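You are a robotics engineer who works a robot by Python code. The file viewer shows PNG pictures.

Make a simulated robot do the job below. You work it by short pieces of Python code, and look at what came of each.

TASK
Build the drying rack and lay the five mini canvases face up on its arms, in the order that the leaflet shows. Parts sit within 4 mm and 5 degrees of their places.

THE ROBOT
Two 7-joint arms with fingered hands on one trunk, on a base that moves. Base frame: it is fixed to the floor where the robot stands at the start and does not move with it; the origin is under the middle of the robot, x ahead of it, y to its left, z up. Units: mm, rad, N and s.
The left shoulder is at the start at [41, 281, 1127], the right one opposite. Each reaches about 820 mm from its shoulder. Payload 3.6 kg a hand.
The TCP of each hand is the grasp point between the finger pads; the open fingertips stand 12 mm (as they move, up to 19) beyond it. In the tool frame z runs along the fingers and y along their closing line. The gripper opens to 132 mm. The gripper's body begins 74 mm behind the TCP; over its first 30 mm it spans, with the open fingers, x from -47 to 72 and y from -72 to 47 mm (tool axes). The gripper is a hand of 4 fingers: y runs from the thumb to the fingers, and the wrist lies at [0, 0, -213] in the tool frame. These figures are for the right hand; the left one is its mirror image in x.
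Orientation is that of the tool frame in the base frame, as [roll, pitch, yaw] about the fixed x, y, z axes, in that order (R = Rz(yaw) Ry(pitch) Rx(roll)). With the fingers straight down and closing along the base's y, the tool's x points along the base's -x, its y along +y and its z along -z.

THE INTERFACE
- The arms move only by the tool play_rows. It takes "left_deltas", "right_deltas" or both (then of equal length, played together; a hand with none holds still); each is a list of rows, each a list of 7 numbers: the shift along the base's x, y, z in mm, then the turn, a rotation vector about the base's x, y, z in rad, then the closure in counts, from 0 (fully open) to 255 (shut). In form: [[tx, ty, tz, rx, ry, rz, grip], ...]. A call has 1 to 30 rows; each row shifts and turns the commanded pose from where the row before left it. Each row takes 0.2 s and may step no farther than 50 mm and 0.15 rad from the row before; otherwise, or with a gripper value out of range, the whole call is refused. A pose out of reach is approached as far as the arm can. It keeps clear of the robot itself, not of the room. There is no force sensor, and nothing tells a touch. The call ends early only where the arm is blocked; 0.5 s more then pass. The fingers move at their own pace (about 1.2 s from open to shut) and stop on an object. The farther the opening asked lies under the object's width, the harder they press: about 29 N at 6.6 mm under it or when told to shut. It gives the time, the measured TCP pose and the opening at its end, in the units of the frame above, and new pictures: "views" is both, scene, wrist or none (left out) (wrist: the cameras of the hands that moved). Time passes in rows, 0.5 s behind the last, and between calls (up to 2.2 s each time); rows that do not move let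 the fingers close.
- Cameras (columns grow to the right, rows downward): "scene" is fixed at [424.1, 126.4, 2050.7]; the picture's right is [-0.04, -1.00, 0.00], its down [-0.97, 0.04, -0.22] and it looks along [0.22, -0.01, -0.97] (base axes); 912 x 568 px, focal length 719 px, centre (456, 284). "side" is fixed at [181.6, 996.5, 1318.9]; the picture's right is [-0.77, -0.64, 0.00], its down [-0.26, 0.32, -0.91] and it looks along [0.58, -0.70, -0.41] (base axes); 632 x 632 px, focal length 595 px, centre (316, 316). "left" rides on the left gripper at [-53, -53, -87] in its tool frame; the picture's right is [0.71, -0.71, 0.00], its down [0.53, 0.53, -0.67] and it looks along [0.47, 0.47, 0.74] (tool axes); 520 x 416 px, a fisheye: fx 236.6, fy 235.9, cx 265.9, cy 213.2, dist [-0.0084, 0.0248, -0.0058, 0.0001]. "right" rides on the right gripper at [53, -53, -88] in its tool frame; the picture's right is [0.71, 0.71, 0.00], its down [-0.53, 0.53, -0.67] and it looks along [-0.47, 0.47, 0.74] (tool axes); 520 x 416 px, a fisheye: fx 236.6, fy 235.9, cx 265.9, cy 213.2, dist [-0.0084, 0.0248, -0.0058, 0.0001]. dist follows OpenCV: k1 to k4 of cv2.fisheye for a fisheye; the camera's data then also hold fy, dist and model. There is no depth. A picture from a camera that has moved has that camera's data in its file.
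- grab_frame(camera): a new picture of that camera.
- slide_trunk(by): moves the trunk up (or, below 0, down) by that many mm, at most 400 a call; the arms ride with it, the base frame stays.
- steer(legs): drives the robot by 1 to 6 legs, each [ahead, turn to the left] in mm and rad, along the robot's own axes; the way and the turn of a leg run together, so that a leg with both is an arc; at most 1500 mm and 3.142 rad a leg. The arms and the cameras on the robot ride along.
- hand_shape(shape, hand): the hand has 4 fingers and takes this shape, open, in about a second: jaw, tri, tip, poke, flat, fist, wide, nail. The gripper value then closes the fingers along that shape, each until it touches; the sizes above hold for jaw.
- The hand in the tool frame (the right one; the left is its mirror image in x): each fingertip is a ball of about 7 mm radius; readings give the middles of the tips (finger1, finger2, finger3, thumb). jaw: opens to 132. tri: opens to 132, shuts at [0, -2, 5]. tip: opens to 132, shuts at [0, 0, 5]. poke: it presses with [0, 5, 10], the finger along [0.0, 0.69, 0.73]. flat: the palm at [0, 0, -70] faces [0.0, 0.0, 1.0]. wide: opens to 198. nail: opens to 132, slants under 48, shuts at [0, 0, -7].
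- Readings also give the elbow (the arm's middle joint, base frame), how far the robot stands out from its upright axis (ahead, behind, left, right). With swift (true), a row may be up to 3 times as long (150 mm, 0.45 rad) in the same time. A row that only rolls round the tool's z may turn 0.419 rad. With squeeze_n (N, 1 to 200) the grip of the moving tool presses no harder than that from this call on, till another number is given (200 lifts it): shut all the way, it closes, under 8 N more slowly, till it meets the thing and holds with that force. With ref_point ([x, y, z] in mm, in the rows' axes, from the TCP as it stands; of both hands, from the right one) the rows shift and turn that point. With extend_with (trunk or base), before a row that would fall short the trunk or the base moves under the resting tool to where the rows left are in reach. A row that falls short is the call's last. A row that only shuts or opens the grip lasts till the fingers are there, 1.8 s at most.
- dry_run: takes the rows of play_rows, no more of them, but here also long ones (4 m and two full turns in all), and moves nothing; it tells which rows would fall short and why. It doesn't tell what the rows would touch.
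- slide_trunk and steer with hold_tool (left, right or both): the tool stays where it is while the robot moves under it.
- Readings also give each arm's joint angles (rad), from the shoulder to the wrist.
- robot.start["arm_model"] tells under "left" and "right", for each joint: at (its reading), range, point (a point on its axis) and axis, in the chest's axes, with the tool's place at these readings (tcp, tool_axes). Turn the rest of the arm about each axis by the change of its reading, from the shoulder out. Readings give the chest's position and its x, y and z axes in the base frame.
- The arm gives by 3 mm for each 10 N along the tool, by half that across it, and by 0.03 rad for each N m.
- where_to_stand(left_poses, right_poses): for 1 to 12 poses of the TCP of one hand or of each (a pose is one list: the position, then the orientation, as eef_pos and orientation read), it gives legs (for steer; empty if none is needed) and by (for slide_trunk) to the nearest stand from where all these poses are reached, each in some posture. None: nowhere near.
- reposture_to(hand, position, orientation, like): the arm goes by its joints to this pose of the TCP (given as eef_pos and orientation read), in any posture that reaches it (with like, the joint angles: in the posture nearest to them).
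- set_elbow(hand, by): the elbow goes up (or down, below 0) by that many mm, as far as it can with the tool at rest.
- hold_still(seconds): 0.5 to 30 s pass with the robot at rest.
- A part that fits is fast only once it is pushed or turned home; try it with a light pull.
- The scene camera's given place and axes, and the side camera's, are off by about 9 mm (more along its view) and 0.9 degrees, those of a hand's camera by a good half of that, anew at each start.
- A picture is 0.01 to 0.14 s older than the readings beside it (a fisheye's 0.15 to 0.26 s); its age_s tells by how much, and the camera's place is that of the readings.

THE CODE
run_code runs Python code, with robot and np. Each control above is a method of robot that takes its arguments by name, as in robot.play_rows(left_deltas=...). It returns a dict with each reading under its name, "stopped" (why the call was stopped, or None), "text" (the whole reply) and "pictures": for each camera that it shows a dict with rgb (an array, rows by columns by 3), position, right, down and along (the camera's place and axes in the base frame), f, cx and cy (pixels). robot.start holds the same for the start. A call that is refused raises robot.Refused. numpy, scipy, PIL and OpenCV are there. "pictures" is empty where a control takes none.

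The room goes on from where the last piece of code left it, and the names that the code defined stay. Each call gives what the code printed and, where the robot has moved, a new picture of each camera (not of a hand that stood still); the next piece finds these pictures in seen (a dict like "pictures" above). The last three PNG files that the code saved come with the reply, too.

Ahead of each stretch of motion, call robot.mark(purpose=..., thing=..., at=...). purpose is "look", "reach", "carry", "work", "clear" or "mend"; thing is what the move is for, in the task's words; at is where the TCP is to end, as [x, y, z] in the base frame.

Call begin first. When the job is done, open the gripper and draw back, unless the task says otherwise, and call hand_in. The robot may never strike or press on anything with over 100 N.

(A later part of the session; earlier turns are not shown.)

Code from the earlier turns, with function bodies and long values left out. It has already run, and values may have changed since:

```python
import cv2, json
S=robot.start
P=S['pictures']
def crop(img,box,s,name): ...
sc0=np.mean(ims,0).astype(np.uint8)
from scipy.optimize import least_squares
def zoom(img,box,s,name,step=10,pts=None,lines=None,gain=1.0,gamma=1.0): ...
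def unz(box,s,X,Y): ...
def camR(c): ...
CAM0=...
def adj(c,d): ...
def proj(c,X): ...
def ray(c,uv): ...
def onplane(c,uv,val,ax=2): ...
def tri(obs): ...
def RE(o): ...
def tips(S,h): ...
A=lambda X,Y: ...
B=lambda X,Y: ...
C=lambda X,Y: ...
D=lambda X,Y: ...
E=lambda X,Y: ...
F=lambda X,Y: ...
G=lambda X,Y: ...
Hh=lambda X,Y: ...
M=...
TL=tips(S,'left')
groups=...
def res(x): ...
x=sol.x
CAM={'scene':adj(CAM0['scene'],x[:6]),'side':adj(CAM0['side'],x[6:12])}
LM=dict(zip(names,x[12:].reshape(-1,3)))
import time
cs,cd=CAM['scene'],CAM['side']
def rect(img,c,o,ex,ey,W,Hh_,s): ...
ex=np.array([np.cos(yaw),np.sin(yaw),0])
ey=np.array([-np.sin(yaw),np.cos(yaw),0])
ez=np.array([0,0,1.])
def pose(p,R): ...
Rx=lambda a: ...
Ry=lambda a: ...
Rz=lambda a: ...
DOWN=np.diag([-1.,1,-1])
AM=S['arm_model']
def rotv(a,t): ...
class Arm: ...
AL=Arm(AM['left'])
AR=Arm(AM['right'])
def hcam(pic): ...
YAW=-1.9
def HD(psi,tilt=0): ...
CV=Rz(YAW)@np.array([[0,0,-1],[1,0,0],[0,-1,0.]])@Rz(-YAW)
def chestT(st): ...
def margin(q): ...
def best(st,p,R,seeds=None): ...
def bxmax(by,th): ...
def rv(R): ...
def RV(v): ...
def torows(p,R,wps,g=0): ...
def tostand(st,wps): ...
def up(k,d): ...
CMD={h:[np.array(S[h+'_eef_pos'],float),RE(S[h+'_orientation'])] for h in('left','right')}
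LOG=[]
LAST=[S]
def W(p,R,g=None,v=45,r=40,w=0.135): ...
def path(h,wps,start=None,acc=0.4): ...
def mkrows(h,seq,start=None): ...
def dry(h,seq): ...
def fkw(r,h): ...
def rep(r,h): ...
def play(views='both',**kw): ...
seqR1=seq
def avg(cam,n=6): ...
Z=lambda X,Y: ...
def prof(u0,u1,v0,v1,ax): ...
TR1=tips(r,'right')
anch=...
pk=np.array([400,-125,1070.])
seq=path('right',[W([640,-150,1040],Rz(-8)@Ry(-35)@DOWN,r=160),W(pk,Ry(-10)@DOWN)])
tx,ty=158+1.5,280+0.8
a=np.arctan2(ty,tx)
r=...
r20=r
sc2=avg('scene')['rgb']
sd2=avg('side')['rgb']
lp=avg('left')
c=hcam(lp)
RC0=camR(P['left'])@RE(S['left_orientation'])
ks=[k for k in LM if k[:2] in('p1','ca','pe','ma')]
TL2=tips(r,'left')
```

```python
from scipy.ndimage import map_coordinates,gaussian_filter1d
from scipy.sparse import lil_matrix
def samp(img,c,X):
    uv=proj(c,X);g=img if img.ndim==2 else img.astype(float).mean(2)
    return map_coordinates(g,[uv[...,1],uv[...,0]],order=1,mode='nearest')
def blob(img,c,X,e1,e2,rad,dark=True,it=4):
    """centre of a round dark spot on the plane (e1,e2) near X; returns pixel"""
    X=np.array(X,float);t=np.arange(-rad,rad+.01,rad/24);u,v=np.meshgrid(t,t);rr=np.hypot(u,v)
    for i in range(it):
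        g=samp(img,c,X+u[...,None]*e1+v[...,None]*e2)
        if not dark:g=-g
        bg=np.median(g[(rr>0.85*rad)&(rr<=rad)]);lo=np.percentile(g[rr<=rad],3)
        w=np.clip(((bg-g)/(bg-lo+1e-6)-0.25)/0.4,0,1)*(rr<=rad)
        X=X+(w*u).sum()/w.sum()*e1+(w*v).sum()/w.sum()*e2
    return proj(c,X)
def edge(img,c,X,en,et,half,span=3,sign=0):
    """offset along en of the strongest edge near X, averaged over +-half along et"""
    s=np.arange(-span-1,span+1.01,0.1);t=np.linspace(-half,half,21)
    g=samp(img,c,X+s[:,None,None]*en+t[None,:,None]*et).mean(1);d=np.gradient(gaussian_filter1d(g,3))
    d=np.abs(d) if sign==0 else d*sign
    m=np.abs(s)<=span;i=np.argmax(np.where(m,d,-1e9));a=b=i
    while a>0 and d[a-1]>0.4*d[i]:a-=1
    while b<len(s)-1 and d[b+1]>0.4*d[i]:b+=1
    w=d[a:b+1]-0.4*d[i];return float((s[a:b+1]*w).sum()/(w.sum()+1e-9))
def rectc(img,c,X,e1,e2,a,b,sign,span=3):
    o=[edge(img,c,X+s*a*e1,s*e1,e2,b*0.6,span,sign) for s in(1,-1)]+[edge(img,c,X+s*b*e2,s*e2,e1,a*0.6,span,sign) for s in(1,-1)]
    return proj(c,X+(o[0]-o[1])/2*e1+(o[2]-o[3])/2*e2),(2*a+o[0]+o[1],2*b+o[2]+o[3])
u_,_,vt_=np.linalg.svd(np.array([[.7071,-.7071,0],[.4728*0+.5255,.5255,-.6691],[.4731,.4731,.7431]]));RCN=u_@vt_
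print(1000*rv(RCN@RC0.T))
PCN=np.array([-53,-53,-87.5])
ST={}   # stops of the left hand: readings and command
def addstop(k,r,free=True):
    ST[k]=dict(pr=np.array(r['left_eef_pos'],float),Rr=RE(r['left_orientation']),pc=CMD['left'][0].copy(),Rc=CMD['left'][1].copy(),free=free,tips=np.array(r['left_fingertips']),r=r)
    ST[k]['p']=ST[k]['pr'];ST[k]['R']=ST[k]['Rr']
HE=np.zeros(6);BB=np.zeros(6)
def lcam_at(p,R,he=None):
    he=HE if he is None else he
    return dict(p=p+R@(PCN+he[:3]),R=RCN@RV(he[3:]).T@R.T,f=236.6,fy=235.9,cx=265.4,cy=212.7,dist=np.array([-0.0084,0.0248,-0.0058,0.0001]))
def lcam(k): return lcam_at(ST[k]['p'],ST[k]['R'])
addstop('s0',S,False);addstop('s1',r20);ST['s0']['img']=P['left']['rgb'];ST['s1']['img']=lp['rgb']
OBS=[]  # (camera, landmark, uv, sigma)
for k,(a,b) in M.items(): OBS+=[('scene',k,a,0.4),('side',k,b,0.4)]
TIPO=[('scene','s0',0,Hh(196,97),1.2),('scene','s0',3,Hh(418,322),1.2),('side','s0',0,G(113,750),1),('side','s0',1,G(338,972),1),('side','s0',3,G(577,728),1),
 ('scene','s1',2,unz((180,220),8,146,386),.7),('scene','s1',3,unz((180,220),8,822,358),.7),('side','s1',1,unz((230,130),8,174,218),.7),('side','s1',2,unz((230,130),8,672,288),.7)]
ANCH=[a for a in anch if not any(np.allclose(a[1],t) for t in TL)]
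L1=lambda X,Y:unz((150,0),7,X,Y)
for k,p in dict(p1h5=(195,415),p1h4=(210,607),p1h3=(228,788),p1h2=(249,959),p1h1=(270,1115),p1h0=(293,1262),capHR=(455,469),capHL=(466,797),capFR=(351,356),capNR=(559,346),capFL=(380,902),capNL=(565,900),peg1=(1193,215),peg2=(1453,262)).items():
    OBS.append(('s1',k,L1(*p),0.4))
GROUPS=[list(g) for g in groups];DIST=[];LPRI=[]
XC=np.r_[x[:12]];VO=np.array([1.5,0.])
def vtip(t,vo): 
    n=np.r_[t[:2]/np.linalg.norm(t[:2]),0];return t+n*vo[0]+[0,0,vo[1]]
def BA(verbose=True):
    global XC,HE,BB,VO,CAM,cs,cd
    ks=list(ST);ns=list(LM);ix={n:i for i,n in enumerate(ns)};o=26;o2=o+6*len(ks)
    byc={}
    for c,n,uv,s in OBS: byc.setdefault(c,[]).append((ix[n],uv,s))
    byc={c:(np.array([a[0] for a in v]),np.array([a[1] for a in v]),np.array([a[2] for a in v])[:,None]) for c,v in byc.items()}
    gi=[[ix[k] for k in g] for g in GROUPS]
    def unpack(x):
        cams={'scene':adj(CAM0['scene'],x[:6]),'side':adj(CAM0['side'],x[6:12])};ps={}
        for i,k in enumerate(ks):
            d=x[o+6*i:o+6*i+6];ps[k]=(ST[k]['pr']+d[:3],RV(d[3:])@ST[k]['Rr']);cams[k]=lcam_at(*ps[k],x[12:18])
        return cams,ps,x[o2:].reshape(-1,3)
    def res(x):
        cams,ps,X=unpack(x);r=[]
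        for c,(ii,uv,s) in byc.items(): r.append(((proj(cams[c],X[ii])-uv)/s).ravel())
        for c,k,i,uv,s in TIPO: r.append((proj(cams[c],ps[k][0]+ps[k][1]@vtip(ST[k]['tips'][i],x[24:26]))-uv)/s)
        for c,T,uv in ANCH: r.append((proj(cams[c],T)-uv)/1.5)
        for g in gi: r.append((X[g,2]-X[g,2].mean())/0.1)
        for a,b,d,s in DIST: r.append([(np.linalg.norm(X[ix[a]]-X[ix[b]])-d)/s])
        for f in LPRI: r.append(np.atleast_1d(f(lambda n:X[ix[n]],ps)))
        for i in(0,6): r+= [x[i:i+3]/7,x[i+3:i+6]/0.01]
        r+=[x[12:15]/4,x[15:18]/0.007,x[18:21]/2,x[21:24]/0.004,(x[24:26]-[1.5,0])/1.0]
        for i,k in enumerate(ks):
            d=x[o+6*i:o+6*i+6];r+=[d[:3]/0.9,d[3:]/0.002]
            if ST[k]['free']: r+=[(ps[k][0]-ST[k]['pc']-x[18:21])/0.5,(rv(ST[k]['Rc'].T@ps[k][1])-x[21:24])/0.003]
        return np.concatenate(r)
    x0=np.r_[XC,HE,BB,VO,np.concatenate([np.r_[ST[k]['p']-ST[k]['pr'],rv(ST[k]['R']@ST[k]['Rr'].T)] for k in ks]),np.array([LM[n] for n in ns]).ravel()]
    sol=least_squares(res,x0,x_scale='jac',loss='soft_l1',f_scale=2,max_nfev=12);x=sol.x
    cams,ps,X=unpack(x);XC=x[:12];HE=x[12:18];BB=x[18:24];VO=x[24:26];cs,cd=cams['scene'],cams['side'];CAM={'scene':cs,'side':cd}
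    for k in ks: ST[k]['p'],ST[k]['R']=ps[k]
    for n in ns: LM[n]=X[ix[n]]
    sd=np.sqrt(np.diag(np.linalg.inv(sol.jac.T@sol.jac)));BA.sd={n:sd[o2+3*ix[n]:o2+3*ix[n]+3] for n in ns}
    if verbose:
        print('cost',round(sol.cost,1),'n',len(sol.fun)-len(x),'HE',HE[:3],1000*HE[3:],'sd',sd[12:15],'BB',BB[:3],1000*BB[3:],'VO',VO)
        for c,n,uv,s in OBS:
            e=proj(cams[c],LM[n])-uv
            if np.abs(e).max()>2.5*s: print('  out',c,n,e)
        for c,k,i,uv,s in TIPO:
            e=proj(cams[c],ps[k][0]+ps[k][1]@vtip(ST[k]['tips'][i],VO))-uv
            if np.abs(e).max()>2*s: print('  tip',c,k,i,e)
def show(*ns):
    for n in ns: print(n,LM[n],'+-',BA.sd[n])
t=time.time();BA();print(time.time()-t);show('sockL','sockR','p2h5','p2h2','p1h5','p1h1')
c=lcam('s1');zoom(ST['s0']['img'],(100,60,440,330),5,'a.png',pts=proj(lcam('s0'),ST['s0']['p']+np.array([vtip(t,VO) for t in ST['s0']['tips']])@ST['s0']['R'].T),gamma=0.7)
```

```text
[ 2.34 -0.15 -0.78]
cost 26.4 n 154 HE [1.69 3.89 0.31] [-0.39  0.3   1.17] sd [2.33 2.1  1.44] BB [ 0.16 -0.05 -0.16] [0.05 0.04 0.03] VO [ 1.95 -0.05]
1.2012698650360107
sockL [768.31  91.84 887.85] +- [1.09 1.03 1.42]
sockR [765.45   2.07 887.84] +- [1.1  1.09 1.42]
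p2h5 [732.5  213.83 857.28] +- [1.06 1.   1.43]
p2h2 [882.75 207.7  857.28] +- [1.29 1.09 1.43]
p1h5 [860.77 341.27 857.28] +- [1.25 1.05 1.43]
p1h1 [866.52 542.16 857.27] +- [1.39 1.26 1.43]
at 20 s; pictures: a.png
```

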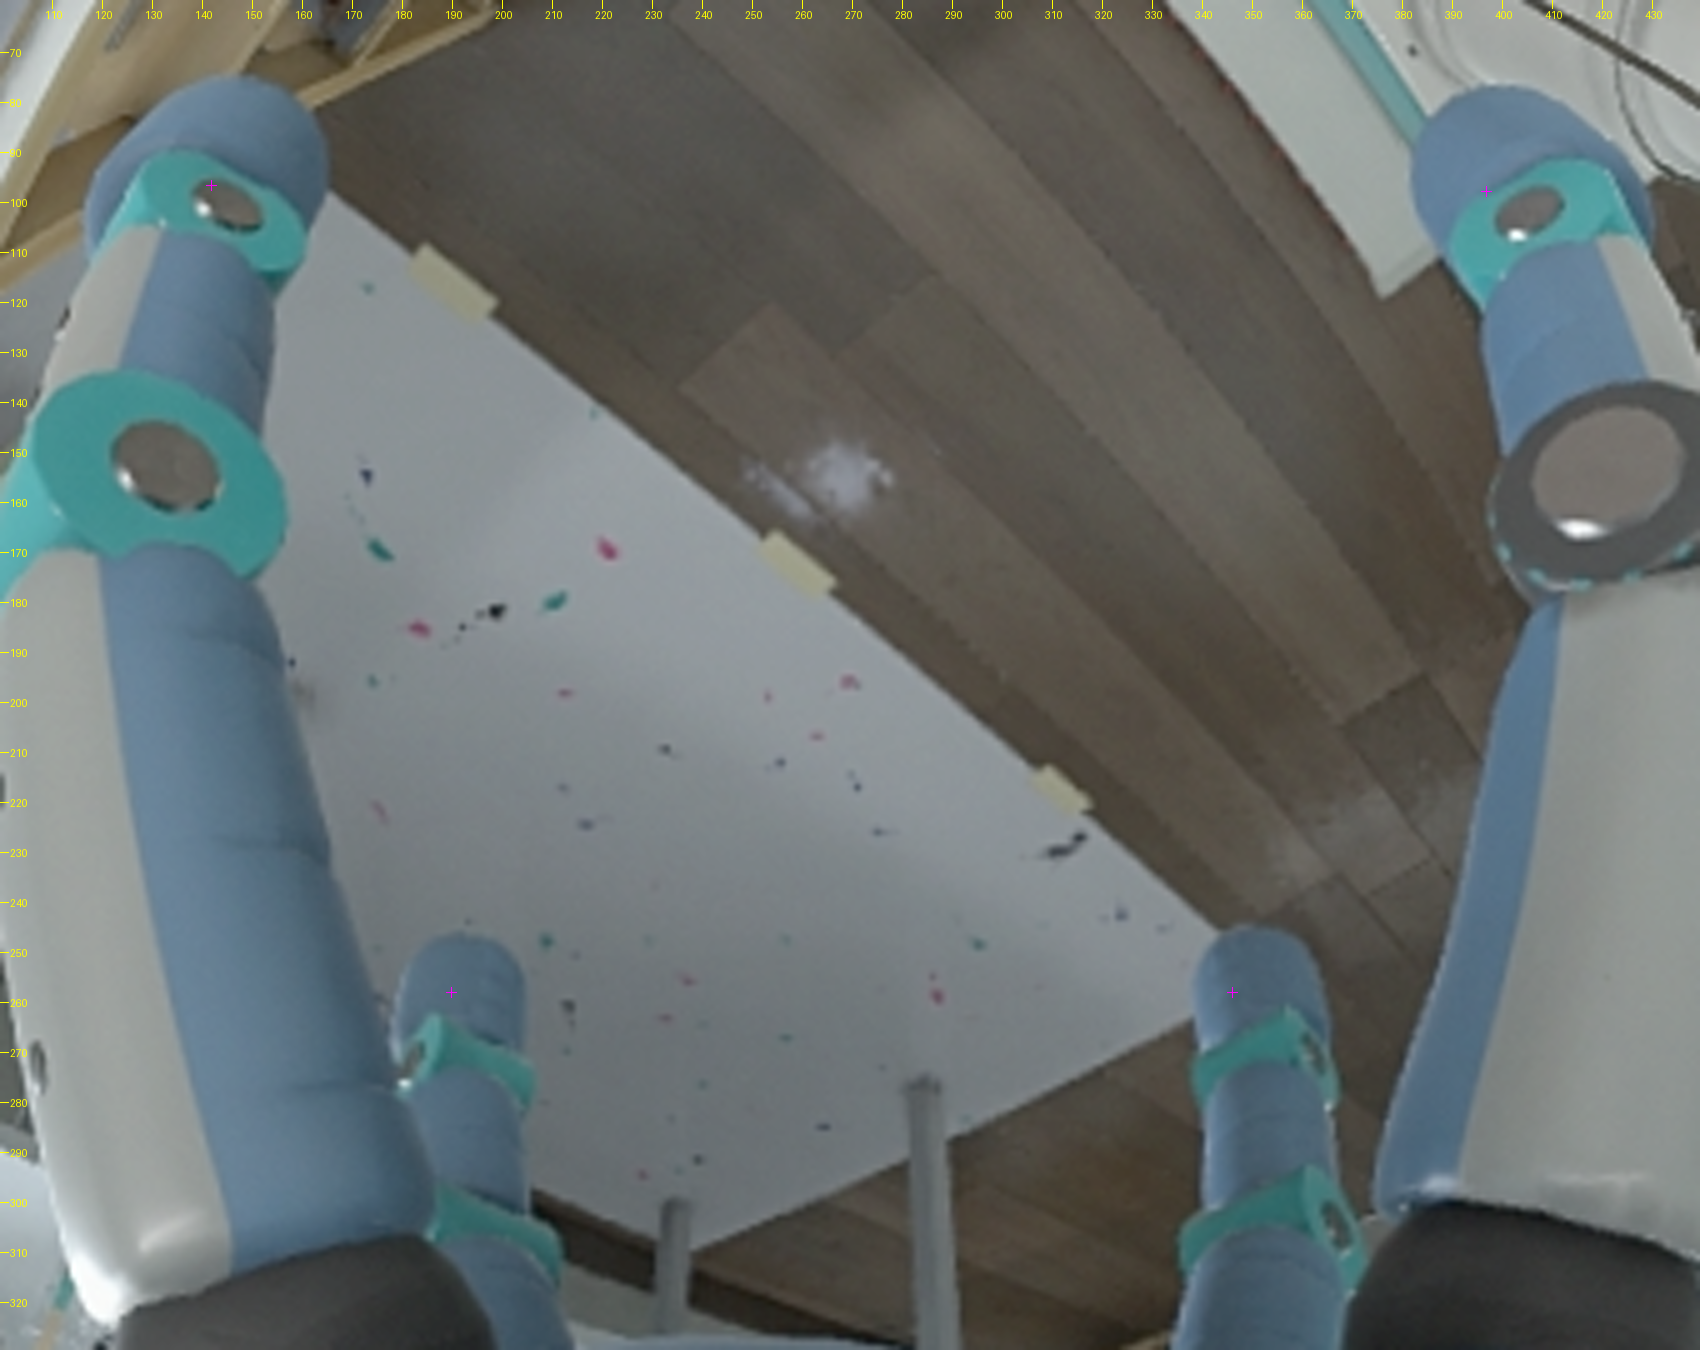

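```python
NOM=np.array([[-73,0,5],[0,73,5],[73,0,5],[0,-73,5.]])
ST['s0']['tips']=NOM;ST['s1']['tips']=NOM
for i,uv in enumerate([(142.5,96.5),(191,258.5),(351,257.5),(404,98)]): TIPO.append(('s0','s0',i,np.array(uv),1.5))
BA();show('sockL','sockR','p2h5','p2h4','p2h2','p1h5','p1h1')
def simarm(h,seq,r0,mid=0.0):
    a=AL if h=='left' else AR;q=np.array(r0[h+'_joint angles']);pc=np.array(r0['chest position']);Rc=np.array(r0['chest axes']).T
    p0,R0,_,_=a.fk(q);out=[];pp,RP=pc+Rc@p0,Rc@R0
    for p,R,g in seq:
        for t in(.25,.5,.75,1):
            q,e=a.ik(Rc.T@(pp+(p-pp)*t-pc),Rc.T@RV(t*rv(R@RP.T))@RP,q,it=14,mid=mid)
        pp,RP=p,R;out.append((q.copy(),pc+Rc@a.fk(q)[2][3],e))
    return out
for mid in(0,0.005,0.02):
    o=simarm('right',seqR1,S,mid)[-1];o2=simarm('right',seq,LOG[0]['r'],mid)[-1];print(mid,o[0],o[1],o2[0],o2[1])
print(LOG[0]['r']['right_joint angles'],LOG[0]['r']['right_elbow'],LOG[1]['r']['right_joint angles'],LOG[1]['r']['right_elbow'])
def gc(w): return 255*(1-w/132)
d=LM['p2h2']-LM['p2h5'];yaw2=np.degrees(np.arctan2(d[1],d[0]));print(yaw2)
Rg=Rz(yaw2-45)@DOWN;pg=LM['p2h4']+[0,0,-5]
s1=path('left',[W(pg+[0,0,70],Rg,gc(65))])
s2=path('left',[W(pg,Rg,v=20)],start=s1[-1])
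Rput=Rz(YAW)@Ry(-90)@Rz(-45)@DOWN
s3=path('left',[W(pg+[0,0,50],Rg,r=25),W([772,130,1045],Rz(YAW)@Ry(-60)@Rz(-45)@DOWN,r=70),W([760,2,1040],Rput)],start=s2[-1])
al=s1+s2+s3;print(len(s1),len(s2),len(s3),dry('left',s1+s2[-1:]+s3))
for o in simarm('left',al,LAST[0],0.005)[::3]: print(o[0],o[1].round(),round(o[2],1))
```

```text
cost 29.7 n 162 HE [0.05 5.71 1.18] [1.71 3.13 1.64] sd [0.76 0.68 1.07] BB [ 0.13 -0.07 -0.01] [ 0.41 -0.09  0.14] VO [ 2.25 -0.23]
sockL [768.8   91.69 887.39] +- [1.06 1.02 1.42]
sockR [765.89   1.92 887.39] +- [1.08 1.07 1.42]
p2h5 [733.05 213.72 856.86] +- [1.03 0.98 1.42]
p2h4 [783.23 211.62 856.86] +- [1.1  1.01 1.42]
p2h2 [883.41 207.53 856.86] +- [1.25 1.07 1.42]
p1h5 [861.43 341.2  856.86] +- [1.21 1.02 1.42]
p1h1 [867.35 542.02 856.85] +- [1.35 1.22 1.42]
0 [ 1.35  0.76 -1.23  0.85  0.79 -0.77 -0.61] [ 333.97 -403.63 1110.21] [ 1.73  0.9  -1.1   2.    1.75 -1.69 -0.08] [ 320.3  -407.15 1231.18]
0.005 [ 1.38  0.77 -1.31  0.85  0.83 -0.75 -0.57] [ 334.72 -403.42 1117.66] [ 1.74  0.9  -1.12  2.    1.76 -1.68 -0.08] [ 318.89 -407.55 1234.92]
0.02 [ 1.42  0.78 -1.39  0.85  0.88 -0.72 -0.54] [ 335.51 -402.67 1124.99] [ 1.78  0.92 -1.18  2.    1.78 -1.63 -0.09] [ 314.4  -408.39 1246.33]
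[1.41, 0.787, -1.37, 0.876, 0.86, -0.74, -0.541] [335.3, -407.4, 1123.5] [1.731, 0.895, -1.108, 2.0, 1.754, -1.693, -0.073] [319.0, -407.2, 1236.4]
-2.357368363087567
9 6 15 every row is in reach
[ 0.74  1.56 -0.28  2.09 -1.3   1.9  -0.79] [ 682.  647. 1280.] 0.0
[ 0.79  1.3  -0.55  1.97 -1.6   1.8  -0.82] [ 706.  591. 1219.] 0.0
[ 0.84  1.04 -0.78  1.66 -1.85  1.64 -0.93] [ 710.  523. 1165.] 0.0
[ 0.87  0.92 -0.88  1.48 -1.91  1.54 -1.  ] [ 706.  490. 1147.] 0.0
[ 0.84  0.88 -0.94  1.4  -1.94  1.44 -1.03] [ 700.  485. 1131.] 0.0
[ 0.85  0.89 -0.97  1.4  -1.93  1.42 -1.02] [ 701.  484. 1134.] 0.0
[ 0.97  0.94 -1.03  1.68 -2.13  1.53 -0.74] [ 713.  480. 1169.] 0.0
[ 1.1   0.88 -1.18  1.83 -2.44  1.7  -0.5 ] [ 714.  444. 1187.] 0.0
[ 1.24  0.73 -1.38  1.79 -2.72  1.88 -0.37] [ 701.  385. 1198.] 0.0
[ 1.41  0.39 -1.71  1.38 -2.84  1.89 -0.22] [ 645.  286. 1205.] 0.0
at 20 s; pictures: scene, side
```

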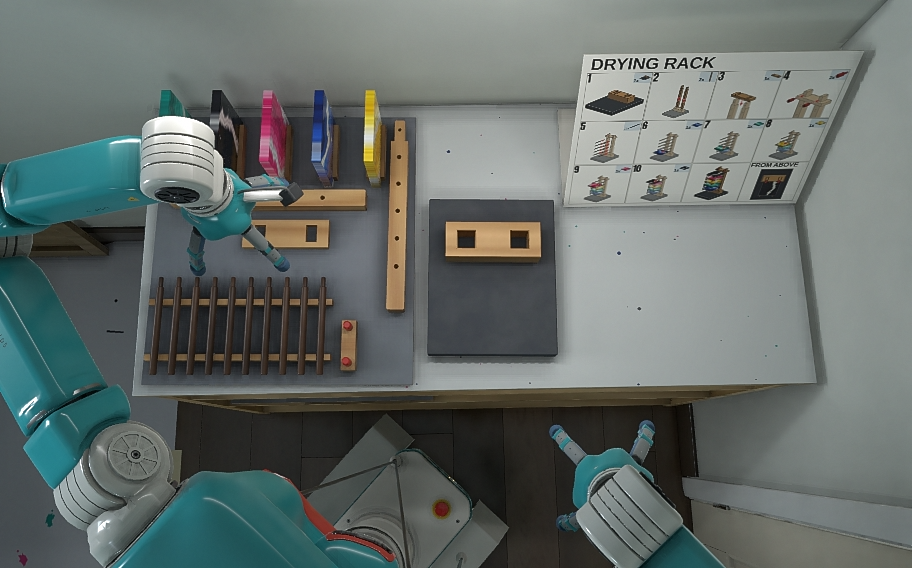

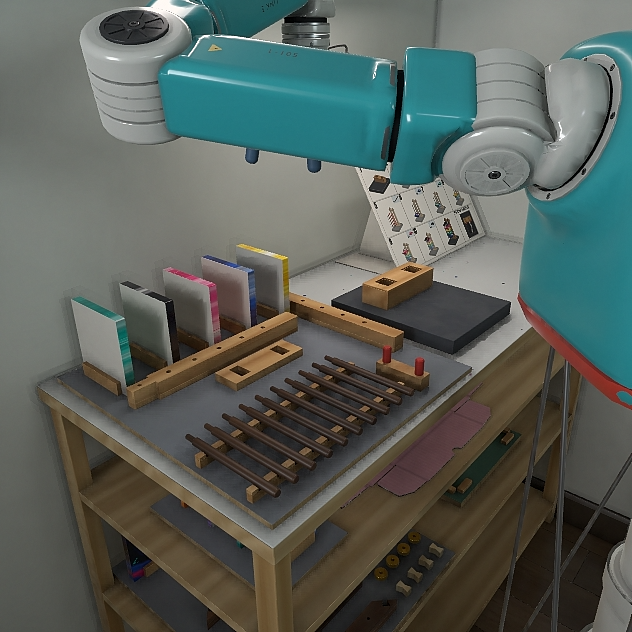

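```python
def family(p,R,r0,q0=None,n=40):
    pc=np.array(r0['chest position']);Rc=np.array(r0['chest axes']).T
    a=Arm(AM['left']);a.rng=a.rng+[-3,3];pl=Rc.T@(np.array(p,float)-pc);Rl=Rc.T@R
    q,e=a.ik(pl,Rl,q0 if q0 is not None else [1.4,.5,-1.6,1.4,-2.5,1.7,0]);out=[]
    for sg in(1,-1):
        qq=q.copy();prev=None
        for i in range(n):
            pp,RR,pts,axs=a.fk(qq);J=np.r_[np.cross(axs,pp-pts).T/300,axs.T];nv=np.linalg.svd(J)[2][-1]
            if prev is None: nv=nv*sg*np.sign(nv[0])
            elif nv@prev<0: nv=-nv
            prev=nv;qq,e=a.ik(pl,Rl,qq+0.15*nv);out.append((sg*(i+1),qq.copy(),pc+Rc@a.fk(qq)[2][3]))
    return sorted(out,key=lambda t:t[0])
for nm,p,R in [('post R',[760,2,975],Rput),('peg L',[700,92,1173],Rput),('peg R',[725,2,1173],Rput),('canvas lo',[640,50,936],CV@HD(-45))]:
    print(nm)
    for i,q,el in family(p,R,LAST[0],n=20)[::3]: print('  ',q,el.round(),'%.2f'%margin(q).min())
```

```text
post R
   [ 0.71 -0.3  -0.13  0.81 -4.83  1.22 -0.7 ] [ 461.  281. 1026.] -1.96
   [ 0.74 -0.18 -0.42  0.81 -4.53  1.36 -0.7 ] [ 490.  288. 1027.] -1.67
   [ 0.81 -0.07 -0.7   0.82 -4.23  1.49 -0.66] [ 519.  290. 1038.] -1.37
   [ 0.9   0.02 -0.97  0.82 -3.93  1.6  -0.57] [ 544.  287. 1056.] -1.07
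   [ 1.02  0.07 -1.25  0.83 -3.63  1.68 -0.46] [ 562.  279. 1079.] -0.77
   [ 1.14  0.1  -1.52  0.83 -3.32  1.73 -0.33] [ 572.  266. 1106.] -0.46
   [ 1.26  0.09 -1.79  0.83 -3.01  1.73 -0.2 ] [ 573.  251. 1133.] -0.15
   [ 1.41  0.02 -2.15  0.82 -2.6   1.67 -0.02] [ 558.  228. 1164.] 0.26
   [ 1.5  -0.06 -2.42  0.82 -2.3   1.58  0.08] [ 538.  212. 1181.] 0.14
   [ 1.57 -0.17 -2.7   0.81 -2.    1.47  0.16] [ 512.  199. 1190.] -0.14
   [ 1.61 -0.29 -2.99  0.81 -1.71  1.34  0.19] [ 483.  191. 1191.] -0.42
   [ 1.61 -0.41 -3.28  0.81 -1.42  1.21  0.19] [ 455.  187. 1184.] -0.72
   [ 1.57 -0.52 -3.59  0.81 -1.13  1.09  0.16] [ 432.  188. 1171.] -1.02
   [ 1.49 -0.6  -3.9   0.82 -0.85  1.    0.09] [ 414.  193. 1154.] -1.33
peg L
   [ 0.65  0.   -0.58  1.83 -4.33  1.71 -1.5 ] [ 524.  333. 1006.] -1.47
   [ 0.8   0.19 -0.76  1.84 -4.13  1.94 -1.37] [ 584.  338. 1041.] -1.26
   [ 0.96  0.34 -0.94  1.85 -3.89  2.12 -1.2 ] [ 628.  337. 1088.] -1.03
   [ 1.12  0.44 -1.12  1.86 -3.63  2.25 -0.99] [ 656.  332. 1138.] -0.76
   [ 1.28  0.51 -1.3   1.86 -3.35  2.32 -0.75] [ 669.  324. 1188.] -0.49
   [ 1.44  0.54 -1.48  1.86 -3.06  2.33 -0.5 ] [ 671.  314. 1236.] -0.32
   [ 1.61  0.54 -1.67  1.86 -2.78  2.29 -0.25] [ 663.  301. 1284.] -0.28
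   [ 1.85  0.48 -1.93  1.86 -2.43  2.15  0.04] [ 632.  280. 1347.] -0.14
   [ 2.03  0.38 -2.14  1.85 -2.2   1.98  0.22] [ 591.  261. 1389.] 0.03
   [ 2.21  0.24 -2.34  1.84 -2.    1.76  0.35] [ 533.  241. 1421.] 0.23
   [ 2.36  0.05 -2.52  1.84 -1.81  1.5   0.44] [ 465.  224. 1433.] 0.04
   [ 2.49 -0.17 -2.7   1.83 -1.63  1.23  0.48] [ 394.  211. 1423.] -0.13
   [ 2.59 -0.41 -2.85  1.82 -1.44  0.96  0.47] [ 329.  206. 1391.] -0.29
   [ 2.66 -0.64 -3.01  1.82 -1.2   0.72  0.38] [ 281.  208. 1344.] -0.44
peg R
   [ 0.82 -0.24 -0.32  1.37 -4.48  1.46 -1.35] [ 482.  267. 1046.] -1.62
   [ 0.91 -0.06 -0.55  1.38 -4.23  1.66 -1.27] [ 534.  275. 1062.] -1.37
   [ 1.02  0.1  -0.77  1.38 -3.97  1.84 -1.15] [ 578.  279. 1093.] -1.11
   [ 1.16  0.22 -0.99  1.39 -3.69  1.97 -0.98] [ 609.  279. 1134.] -0.83
   [ 1.31  0.3  -1.21  1.4  -3.4   2.04 -0.79] [ 627.  275. 1180.] -0.54
   [ 1.46  0.34 -1.43  1.4  -3.11  2.06 -0.58] [ 632.  267. 1226.] -0.25
   [ 1.63  0.35 -1.65  1.4  -2.82  2.03 -0.38] [ 624.  257. 1271.] -0.03
   [ 1.84  0.29 -1.96  1.4  -2.45  1.91 -0.14] [ 594.  240. 1327.] 0.10
   [ 2.    0.2  -2.19  1.39 -2.19  1.76  0.01] [ 556.  225. 1360.] 0.25
   [ 2.14  0.06 -2.43  1.38 -1.94  1.57  0.11] [ 507.  210. 1381.] 0.14
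   [ 2.26 -0.11 -2.66  1.38 -1.7   1.35  0.16] [ 452.  198. 1384.] -0.09
   [ 2.34 -0.29 -2.88  1.37 -1.45  1.13  0.16] [ 400.  189. 1370.] -0.32
   [ 2.37 -0.48 -3.11  1.37 -1.18  0.94  0.1 ] [ 356.  185. 1341.] -0.54
   [ 2.35 -0.65 -3.34  1.37 -0.9   0.78 -0.01] [ 327.  186. 1307.] -0.77
canvas lo
   [ 0.24 -0.56 -0.15  1.1  -5.26  1.17  0.91] [337. 326. 994.] -2.40
   [ 0.29 -0.41 -0.39  1.11 -4.97  1.33  0.84] [374. 338. 978.] -2.11
   [ 0.39 -0.26 -0.62  1.11 -4.68  1.51  0.81] [418. 344. 973.] -1.82
   [ 0.51 -0.13 -0.86  1.12 -4.4   1.7   0.85] [464. 341. 981.] -1.54
   [ 0.66 -0.03 -1.09  1.13 -4.11  1.86  0.93] [ 503.  329. 1000.] -1.25
   [ 0.81  0.03 -1.31  1.13 -3.81  1.99  1.06] [ 532.  311. 1026.] -0.95
   [ 0.96  0.05 -1.53  1.13 -3.5   2.07  1.22] [ 550.  290. 1057.] -0.63
   [ 1.15  0.03 -1.81  1.13 -3.07  2.1   1.46] [ 555.  259. 1099.] -0.20
   [ 1.29 -0.02 -2.01  1.13 -2.74  2.06  1.64] [ 546.  236. 1130.] -0.06
   [ 1.42 -0.1  -2.23  1.12 -2.43  1.98  1.8 ] [ 526.  214. 1158.] 0.03
   [ 1.54 -0.21 -2.45  1.12 -2.12  1.84  1.92] [ 494.  196. 1181.] 0.12
   [ 1.64 -0.35 -2.68  1.11 -1.83  1.67  1.99] [ 453.  184. 1195.] -0.11
   [ 1.71 -0.51 -2.92  1.1  -1.55  1.49  2.02] [ 409.  181. 1197.] -0.35
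   [ 1.74 -0.68 -3.18  1.1  -1.28  1.32  1.99] [ 368.  186. 1188.] -0.62
at 20 s; pictures: none, as the robot has not moved
```

```python
def jpts(q,r0):
    pc=np.array(r0['chest position']);Rc=np.array(r0['chest axes']).T;p,R,pts,_=AL.fk(q);return pc+Rc@p,Rc@R,pc+pts@Rc.T
def ikw(p,R,r0,q0,**k):
    pc=np.array(r0['chest position']);Rc=np.array(r0['chest axes']).T;return AL.ik(Rc.T@(np.array(p,float)-pc),Rc.T@R,q0,**k)
Rg=Rz(yaw2+135)@DOWN;ph=np.array([778,200,1010.])
qh,e=ikw(ph,Rg,LAST[0],[0.6,0.9,-0.5,1.7,1.2,-1.7,-0.9]);print(qh,e,jpts(qh,LAST[0])[2][3])
q0=np.array(LAST[0]['left_joint angles'])
for t in np.linspace(0,1,11):
    p,R,pts=jpts(q0+(qh-q0)*t,LAST[0]);a=CMD['left'][0];d=(ph-a)/np.linalg.norm(ph-a)
    print(p.round(),R[:,2],(p+NOM@R.T)[:,2].min().round(),np.linalg.norm(np.cross(p-a,d)).round())
fake=dict(LAST[0]);fake['left_joint angles']=qh
Rput=Rz(YAW)@Ry(-90)@Rz(135)@DOWN
s2=path('left',[W(pg,Rg,v=30)],start=(ph,Rg,0))
s3=path('left',[W(pg+[0,0,50],Rg,r=25),W([772,130,1045],Rz(YAW)@Ry(-60)@Rz(135)@DOWN,r=70),W([760,2,1040],Rput),W([760,2,972],Rput)],start=s2[-1])
for o in simarm('left',s2+s3,fake,0.01)[::3]: print(o[0],o[1].round(),round(o[2],1))
```

```text
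[ 0.9   0.85 -0.59  1.55  1.18 -1.87 -0.99] 0.0002330749781549457 [ 706.02  470.35 1148.53]
[ 710.  387. 1181.] [-0. -0. -1.] 1176.0 1.0
[ 664.  294. 1196.] [-0.3  -0.39 -0.87] 1156.0 95.0
[ 637.  218. 1255.] [-0.5  -0.69 -0.53] 1191.0 192.0
[ 653.  166. 1332.] [-0.49 -0.87 -0.09] 1259.0 270.0
[ 714.  135. 1389.] [-0.26 -0.93  0.26] 1323.0 324.0
[ 802.  119. 1398.] [ 0.11 -0.92  0.38] 1349.0 349.0
[ 884.  113. 1348.] [ 0.47 -0.85  0.24] 1285.0 341.0
[ 928.  115. 1253.] [ 0.66 -0.74 -0.12] 1181.0 292.0
[ 918.  127. 1144.] [ 0.61 -0.57 -0.55] 1080.0 206.0
[ 859.  156. 1054.] [ 0.35 -0.32 -0.88] 1015.0 100.0
[ 778.  200. 1010.] [-0. -0. -1.] 1005.0 0.0
[ 0.89  0.86 -0.62  1.54  1.18 -1.83 -0.99] [ 706.  474. 1147.] 0.0
[ 0.81  0.85 -0.73  1.47  1.13 -1.64 -1.03] [ 696.  484. 1122.] 0.0
[ 0.76  0.8  -0.81  1.36  1.09 -1.49 -1.08] [ 686.  482. 1102.] 0.0
[ 0.85  0.89 -0.84  1.6   1.03 -1.59 -0.89] [ 702.  486. 1136.] 0.0
[ 0.97  0.86 -1.    1.8   0.72 -1.71 -0.63] [ 708.  459. 1157.] 0.0
[ 1.12  0.76 -1.2   1.83  0.42 -1.88 -0.49] [ 703.  410. 1173.] 0.0
[ 1.23  0.5  -1.43  1.54  0.12 -1.94 -0.42] [ 667.  330. 1170.] 0.0
[ 1.19  0.13 -1.58  0.9  -0.09 -1.76 -0.32] [ 583.  264. 1121.] 0.0
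at 20 s; pictures: none, as the robot has not moved
```

```python
ph=np.array([778,200,1000.])
qh,e=ikw(ph,Rg,LAST[0],[0.95,0.95,-0.8,1.55,1.3,-1.7,-0.95]);print(qh,e)
robot.mark(purpose='reach',thing='post',at=[float(v) for v in pg])
ps=pose(ph,Rg)
try:
    r=robot.reposture_to(hand='left',position=ps[:3],orientation=ps[3:],like=[float(v) for v in qh])
    CMD['left']=[ph.copy(),Rg.copy()];LAST[0]=r;print(r['text']);rep(r,'left')
except robot.Refused as e: print('refused',e)
```

```text
[ 0.98  0.95 -0.79  1.55  1.31 -1.72 -0.95] 0.00020778336778448647
clock: 25.5
left_eef_pos: [777.1, 199.8, 999.7]
left_orientation: [-3.141, -0.004, -0.825]
left_gripper_width: 132.0
left_shape: jaw
left_fingertips: [[-72.7, 0.0, 5.2], [0.2, 72.4, 4.7], [73.5, 0.5, 5.1], [0.1, -73.0, 4.4]]
left_joint angles: [0.977, 0.956, -0.796, 1.553, 1.311, -1.714, -0.944]
left_elbow: [716.5, 480.4, 1179.8]
right_eef_pos: [390.8, -50.6, 1189.7]
right_orientation: [-3.139, 0.175, 2.376]
right_gripper_width: 132.0
right_shape: jaw
right_fingertips: [[71.7, 0.4, 4.5], [0.1, 71.9, 5.0], [-72.3, -0.2, 4.0], [-0.2, -73.3, 6.1]]
right_joint angles: [1.562, 0.812, -0.932, 1.977, 1.665, -1.843, -0.073]
right_elbow: [147.7, -198.3, 1316.7]
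trunk travel left (down, up): [-520.0, 155.0]
robot x, y, heading: [186.1, 316.9, -0.761]
stands out: [587.0, 261.0, 559.0, 465.0]
chest position: [191.8, 314.2, 1243.7]
chest axes: [[0.7209, -0.6929, -0.008], [0.693, 0.721, 0.0], [0.0058, -0.0055, 1.0]]
left t 25.5 stop None cmd [ 778.  200. 1000.] read-cmd [-0.9 -0.2 -0.3] rot mrad [-2.54 -3.15  1.54] w 132.0
  q [ 0.98  0.96 -0.8   1.55  1.31 -1.71 -0.94] elbow [716.5, 480.4, 1179.8] chest [191.8, 314.2, 1243.7]
at 26 s; pictures: scene, left, side
```

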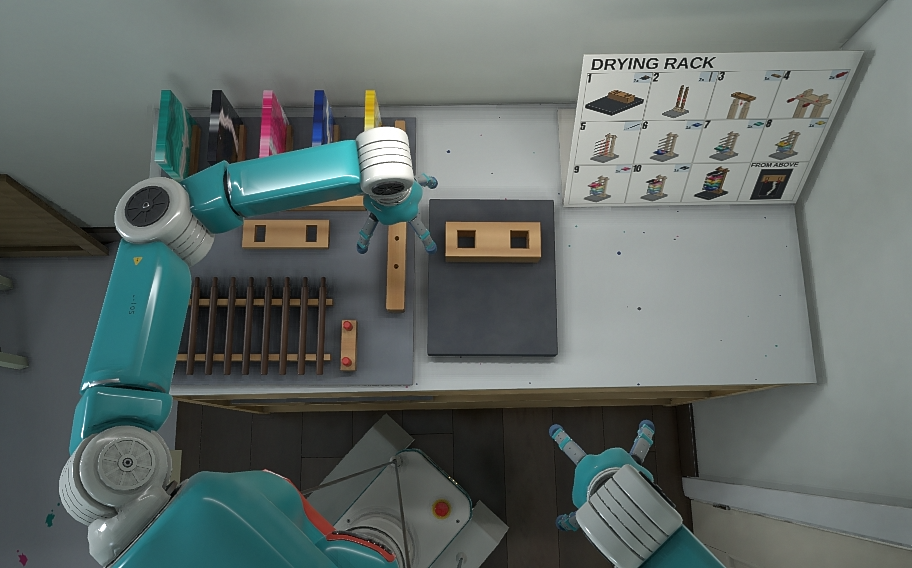

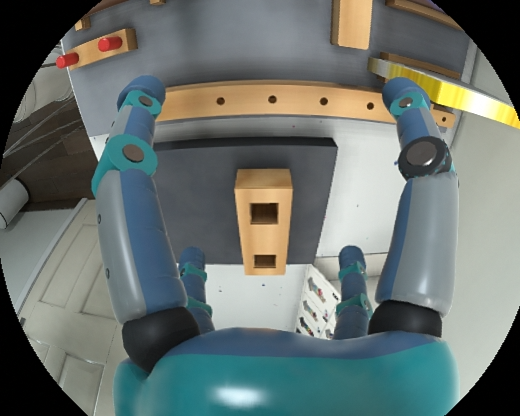

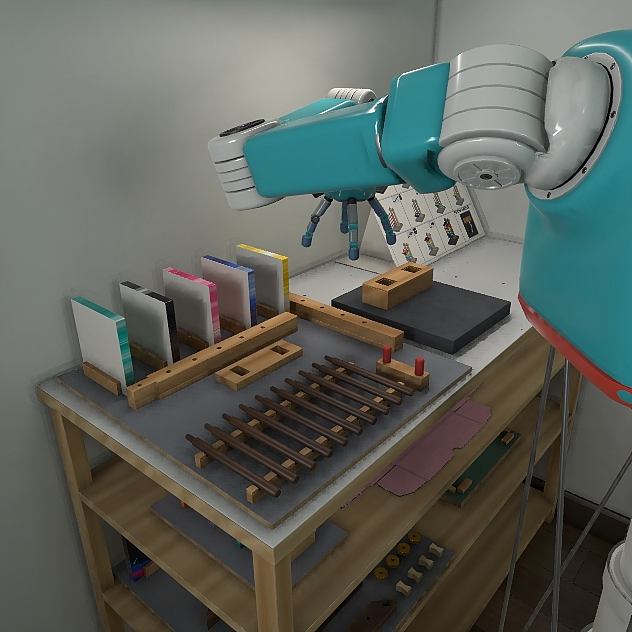

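```python
ST['s1']['free']=False
def stop(k,fixed=True,free=True,n=4):
    addstop(k,LAST[0],free);ST[k]['img']=avg('left',n)['rgb']
    if fixed: ST[k]['sc']=avg('scene',n)['rgb'];ST[k]['sd']=avg('side',n)['rgb']
    if free: ST[k]['p']=(2*(ST[k]['pc']+BB[:3])+ST[k]['pr'])/3
    return lcam(k),ST[k]['img']
def wtips(k,t=None): return ST[k]['p']+np.array([vtip(x,VO) for x in (ST[k]['tips'] if t is None else t)])@ST[k]['R'].T
c,im=stop('s2');ST['s2']['tips']=NOM
ks=[k for k in LM if k[:2] in('p2','so','bl','pe','ba')]
zoom(im,(195,80,395,290),7,'a.png',pts=proj(c,np.array([LM[k] for k in ks])),gamma=0.8)
zoom(ST['s2']['sc'],(345,165,450,265),9,'b.png',pts=proj(cs,wtips('s2')),gamma=0.8)
zoom(ST['s2']['sd'],(290,200,410,270),9,'c.png',pts=proj(cd,wtips('s2')),gamma=0.8)
```

```text
at 26 s; pictures: a.png, b.png, c.png
```

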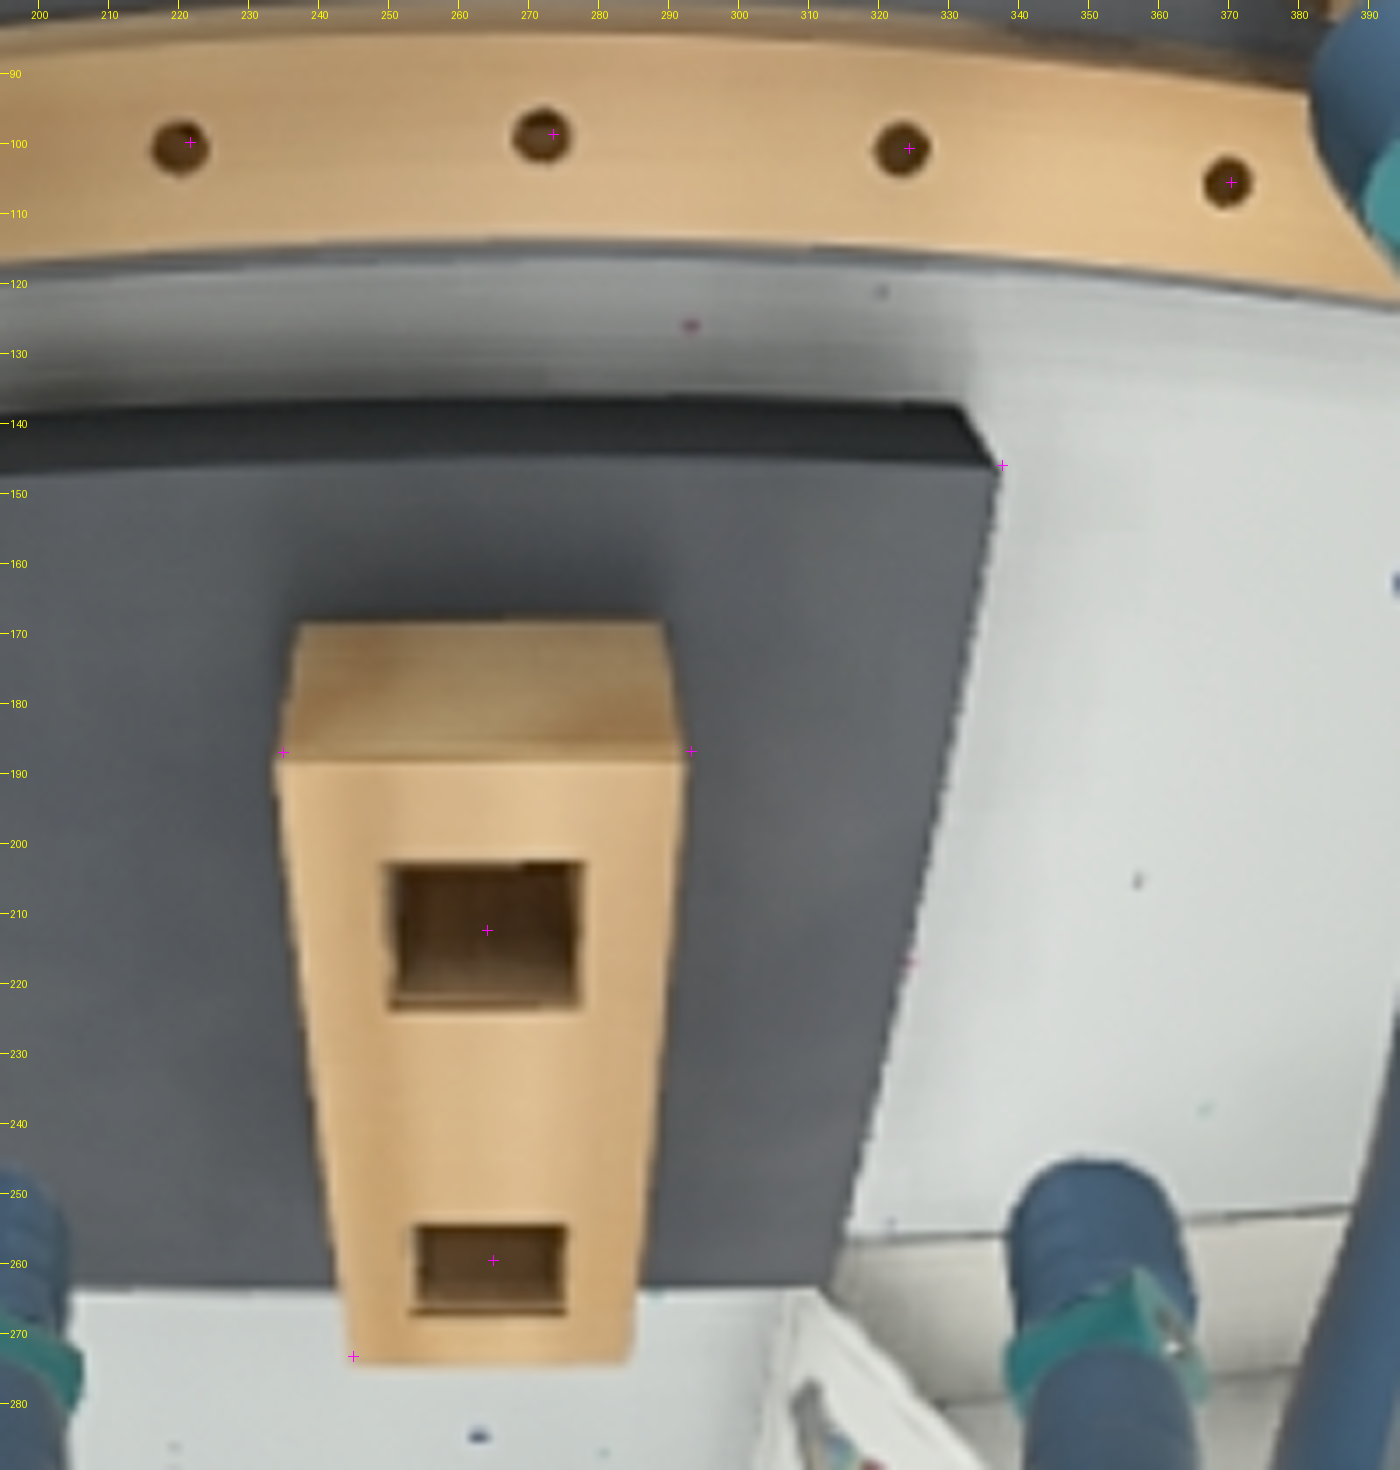

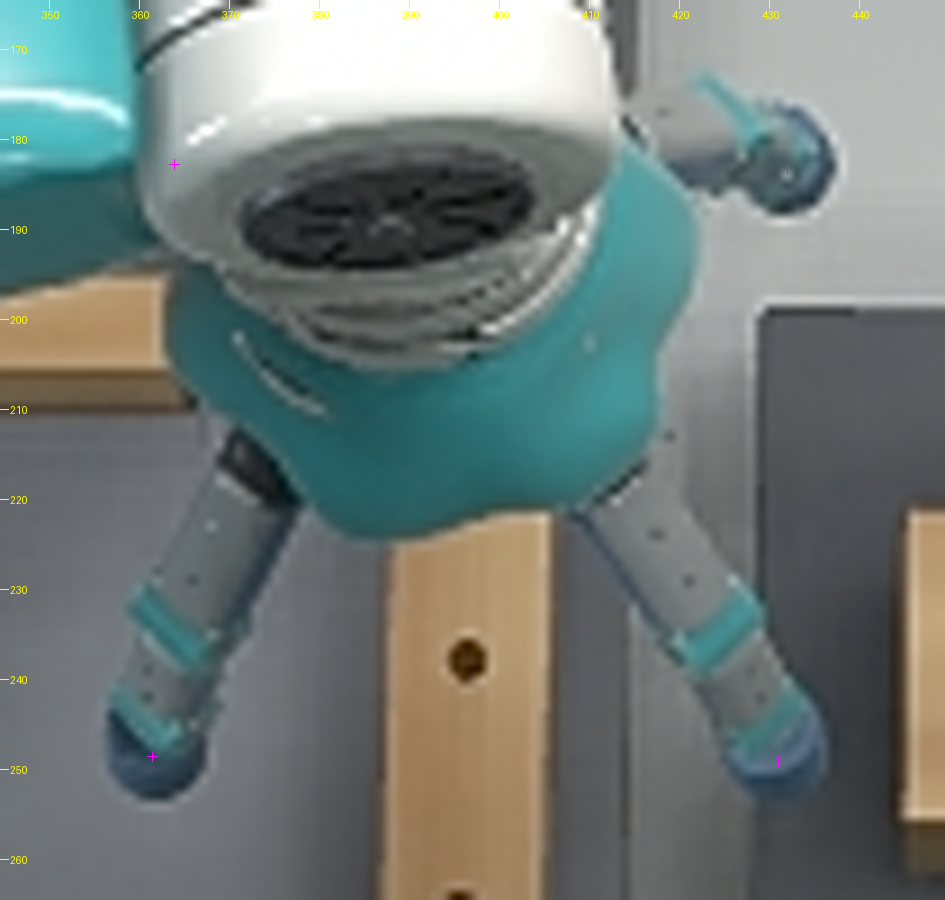

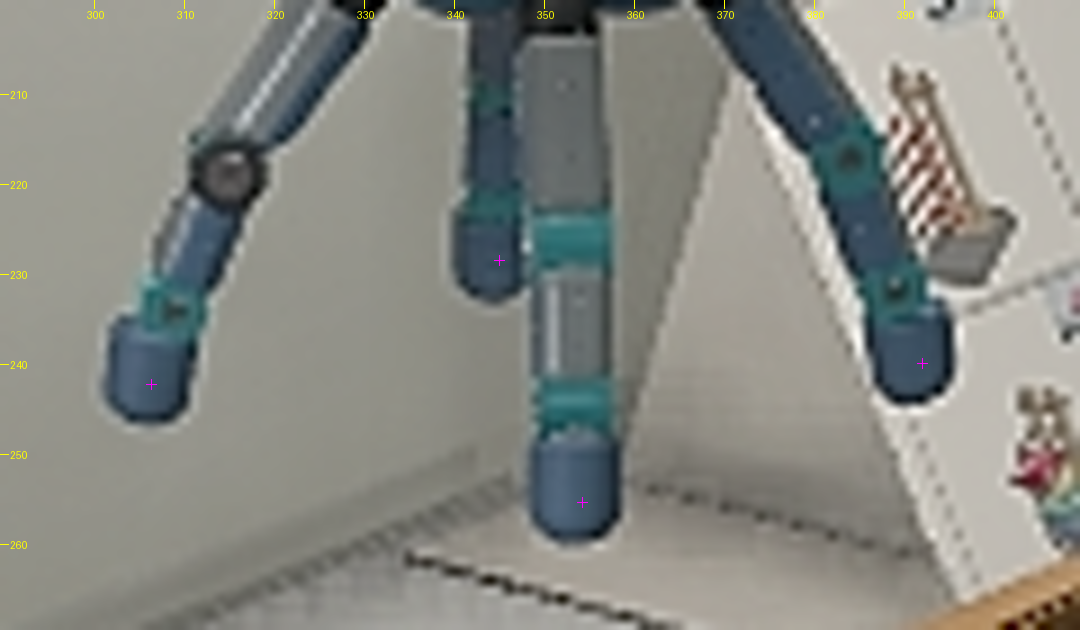

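```python
L2=lambda X,Y:unz((195,80),7,X,Y)
OBS=[o for o in OBS if not(o[1][:2] in('p1','p2') and o[0] in('scene','s1'))]
LM['p2h1']=LM['p2h2']+(LM['p2h2']-LM['p2h3']);LM['p2h0']=onplane(cs,C(1558,299),856.8);GROUPS[2]+=['p2h1','p2h0']
for k in [k for k in LM if k[:2] in('p1','p2')]: OBS.append(('scene',k,blob(sc0,cs,LM[k],ex,ey,7),0.25))
for k in [k for k in LM if k[:2]=='p1']: OBS.append(('s1',k,blob(ST['s1']['img'],lcam('s1'),LM[k],ex,ey,8),0.2))
for k in ['p2h5','p2h4','p2h3','p2h2']: OBS.append(('s2',k,blob(im,c,LM[k],ex,ey,7),0.2))
for k,p in dict(blkNL=(274,762),blkFL=(688,763),blkNR=(348,1365),baseFL=(1000,468)).items(): OBS.append(('s2',k,L2(*p),0.4))
for k,cr in dict(sockL=[(381,860),(588,860),(583,1011),(388,1011)],sockR=[(411,1223),(569,1223),(566,1317),(410,1317)]).items():
    X=np.array([onplane(c,L2(*p),LM[k][2]) for p in cr]);print(k,X.mean(0),np.linalg.norm(X-np.roll(X,1,0),axis=1));OBS.append(('s2',k,proj(c,X.mean(0)),0.3))
OBS+=[('s2','peg1',np.array([103.5,45.0]),1.0),('s2','spot1',L2(479,1436),0.3)]
b1=lambda X,Y:unz((345,165),9,X,Y);b2=lambda X,Y:unz((290,200),9,X,Y)
TIPO+=[('scene','s2',0,b1(157,751),.5),('scene','s2',1,b1(778,752),.5),('scene','s2',2,b1(785,163),.5),
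 ('side','s2',3,b2(147,381),.5),('side','s2',0,b2(575,499),.5),('side','s2',1,b2(909,361),.5),('side','s2',2,b2(493,263),.5)]
DIST+=[(f'p{i}h{j}',f'p{i}h{j+1}',50,0.15) for i in(1,2) for j in(1,2,3,4)]+[('sockL','sockR',90,0.15),('capHL','capHR',90,0.2)]
BA();show(*[k for k in LM if k[:2] in('p1','p2','so','pe','ma','ba')]);print(ST['s2']['p']-ST['s2']['pc'])
c=lcam('s2')
for k in('p2h5','p2h4','p2h3'): print(k,[edge(im,c,LM[k]+s*15*ey,s*ey,ex,8,3) for s in(-1,1)],[4+edge(im,c,LM[k]+s*4*e,s*e,np.cross(e,ez),1,2) for e in(ex,ey) for s in(-1,1)])
```

```text
sockL [768.34  89.83 887.39] [33.32 32.29 33.34 33.06]
sockR [764.91  -1.9  887.39] [32.73 30.85 32.72 32.82]
cost 40.5 n 210 HE [0.83 6.08 1.92] [2.41 0.69 3.47] sd [0.58 0.51 1.  ] BB [ 0.23 -0.21 -0.34] [ 0.47  1.83 -0.43] VO [ 1.66 -0.55]
baseFL [854.67 153.58 847.59] +- [0.81 0.77 1.25]
baseNL [580.86 163.49 847.6 ] +- [0.77 0.85 1.25]
sockL [768.26  91.84 888.45] +- [0.7  0.7  1.15]
sockR [764.86   1.92 888.46] +- [0.75 0.71 1.15]
p2h5 [732.06 213.39 857.72] +- [0.63 0.6  1.12]
p2h4 [782.04 211.5  857.72] +- [0.64 0.61 1.12]
p2h3 [832.07 209.47 857.72] +- [0.65 0.63 1.12]
p2h2 [882.07 207.43 857.73] +- [0.67 0.66 1.12]
p1h0 [867.74 592.41 857.71] +- [0.97 0.88 1.12]
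p1h1 [866.2  540.69 857.71] +- [0.92 0.75 1.12]
p1h2 [864.58 490.7  857.71] +- [0.87 0.73 1.12]
p1h3 [863.12 440.7  857.71] +- [0.83 0.72 1.12]
p1h4 [861.52 390.73 857.72] +- [0.8  0.71 1.12]
p1h5 [860.02 340.74 857.72] +- [0.77 0.7  1.12]
peg1 [631.27 295.12 874.93] +- [0.71 0.71 1.17]
peg2 [570.8  297.24 874.92] +- [0.71 0.74 1.17]
matNL [547.1  650.   826.52] +- [1.01 1.01 1.26]
matNR [532.45 190.41 826.5 ] +- [0.8  0.88 1.26]
p2h1 [932.05 205.38 857.72] +- [0.69 0.8  1.12]
p2h0 [984.05 203.38 857.72] +- [0.92 0.84 1.12]
[ 0.24 -0.23 -0.36]
p2h5 [0.37805824252300535, 0.15913209442435985] [3.881062367841333, 4.0615012804512745, 3.9895328624257886, 3.7335808886399438]
p2h4 [0.12297179355845268, -0.21451901457936393] [4.182382992322493, 3.7549546440273565, 3.8232732812377317, 3.9627607142723984]
p2h3 [-0.01913791823522038, -0.030753392156991837] [3.8356118081938884, 4.029902695307201, 3.8956069789409304, 4.029219568998194]
at 26 s; pictures: none, as the robot has not moved
```

```python
d=LM['p2h1']-LM['p2h5'];yaw2=np.degrees(np.arctan2(d[1],d[0]))
Rg=Rz(yaw2+135)@DOWN;pg=LM['p2h4']+[0,0,-5]
seq=path('left',[W(pg+[0,0,45],Rg,gc(65),v=35),W(pg,Rg,v=18)])
seq+=[(pg,Rg,255)]
robot.mark(purpose='reach',thing='post',at=[float(v) for v in pg])
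r=play(left=seq);print(r['left_fingertips'])
c,im=stop('s3',free=True)
zoom(im,(0,0,520,416),3,'a.png',step=50,pts=list(proj(c,wtips('s3')))+list(proj(c,np.array([LM[k] for k in LM if k[:2]=='p2']))),gamma=0.8)
zoom(ST['s3']['sd'],(290,230,420,350),8,'b.png',pts=proj(cd,wtips('s3')),gamma=0.8)
```

```text
log 2 rows 8
left t 29.4 stop None cmd [782.04 211.5  852.72] read-cmd [-0.04 -0.7   0.48] rot mrad [ 0.35 -1.85  0.42] w 45.7
  cam in cmd tool [-52.02 -52.45 -88.18] fk-cmd [ 1.41 -0.81  2.26]
  q [ 0.8   0.84 -0.89  1.37  1.14 -1.45 -1.05] elbow [692.2, 481.6, 1114.6] chest [192.1, 314.2, 1243.7]
[[-26.1, 0.3, 3.0], [0.1, 27.2, 2.7], [26.8, 0.3, 4.2], [0.6, -25.3, 2.9]]
at 29 s; pictures: scene, left, side, a.png, b.png
```

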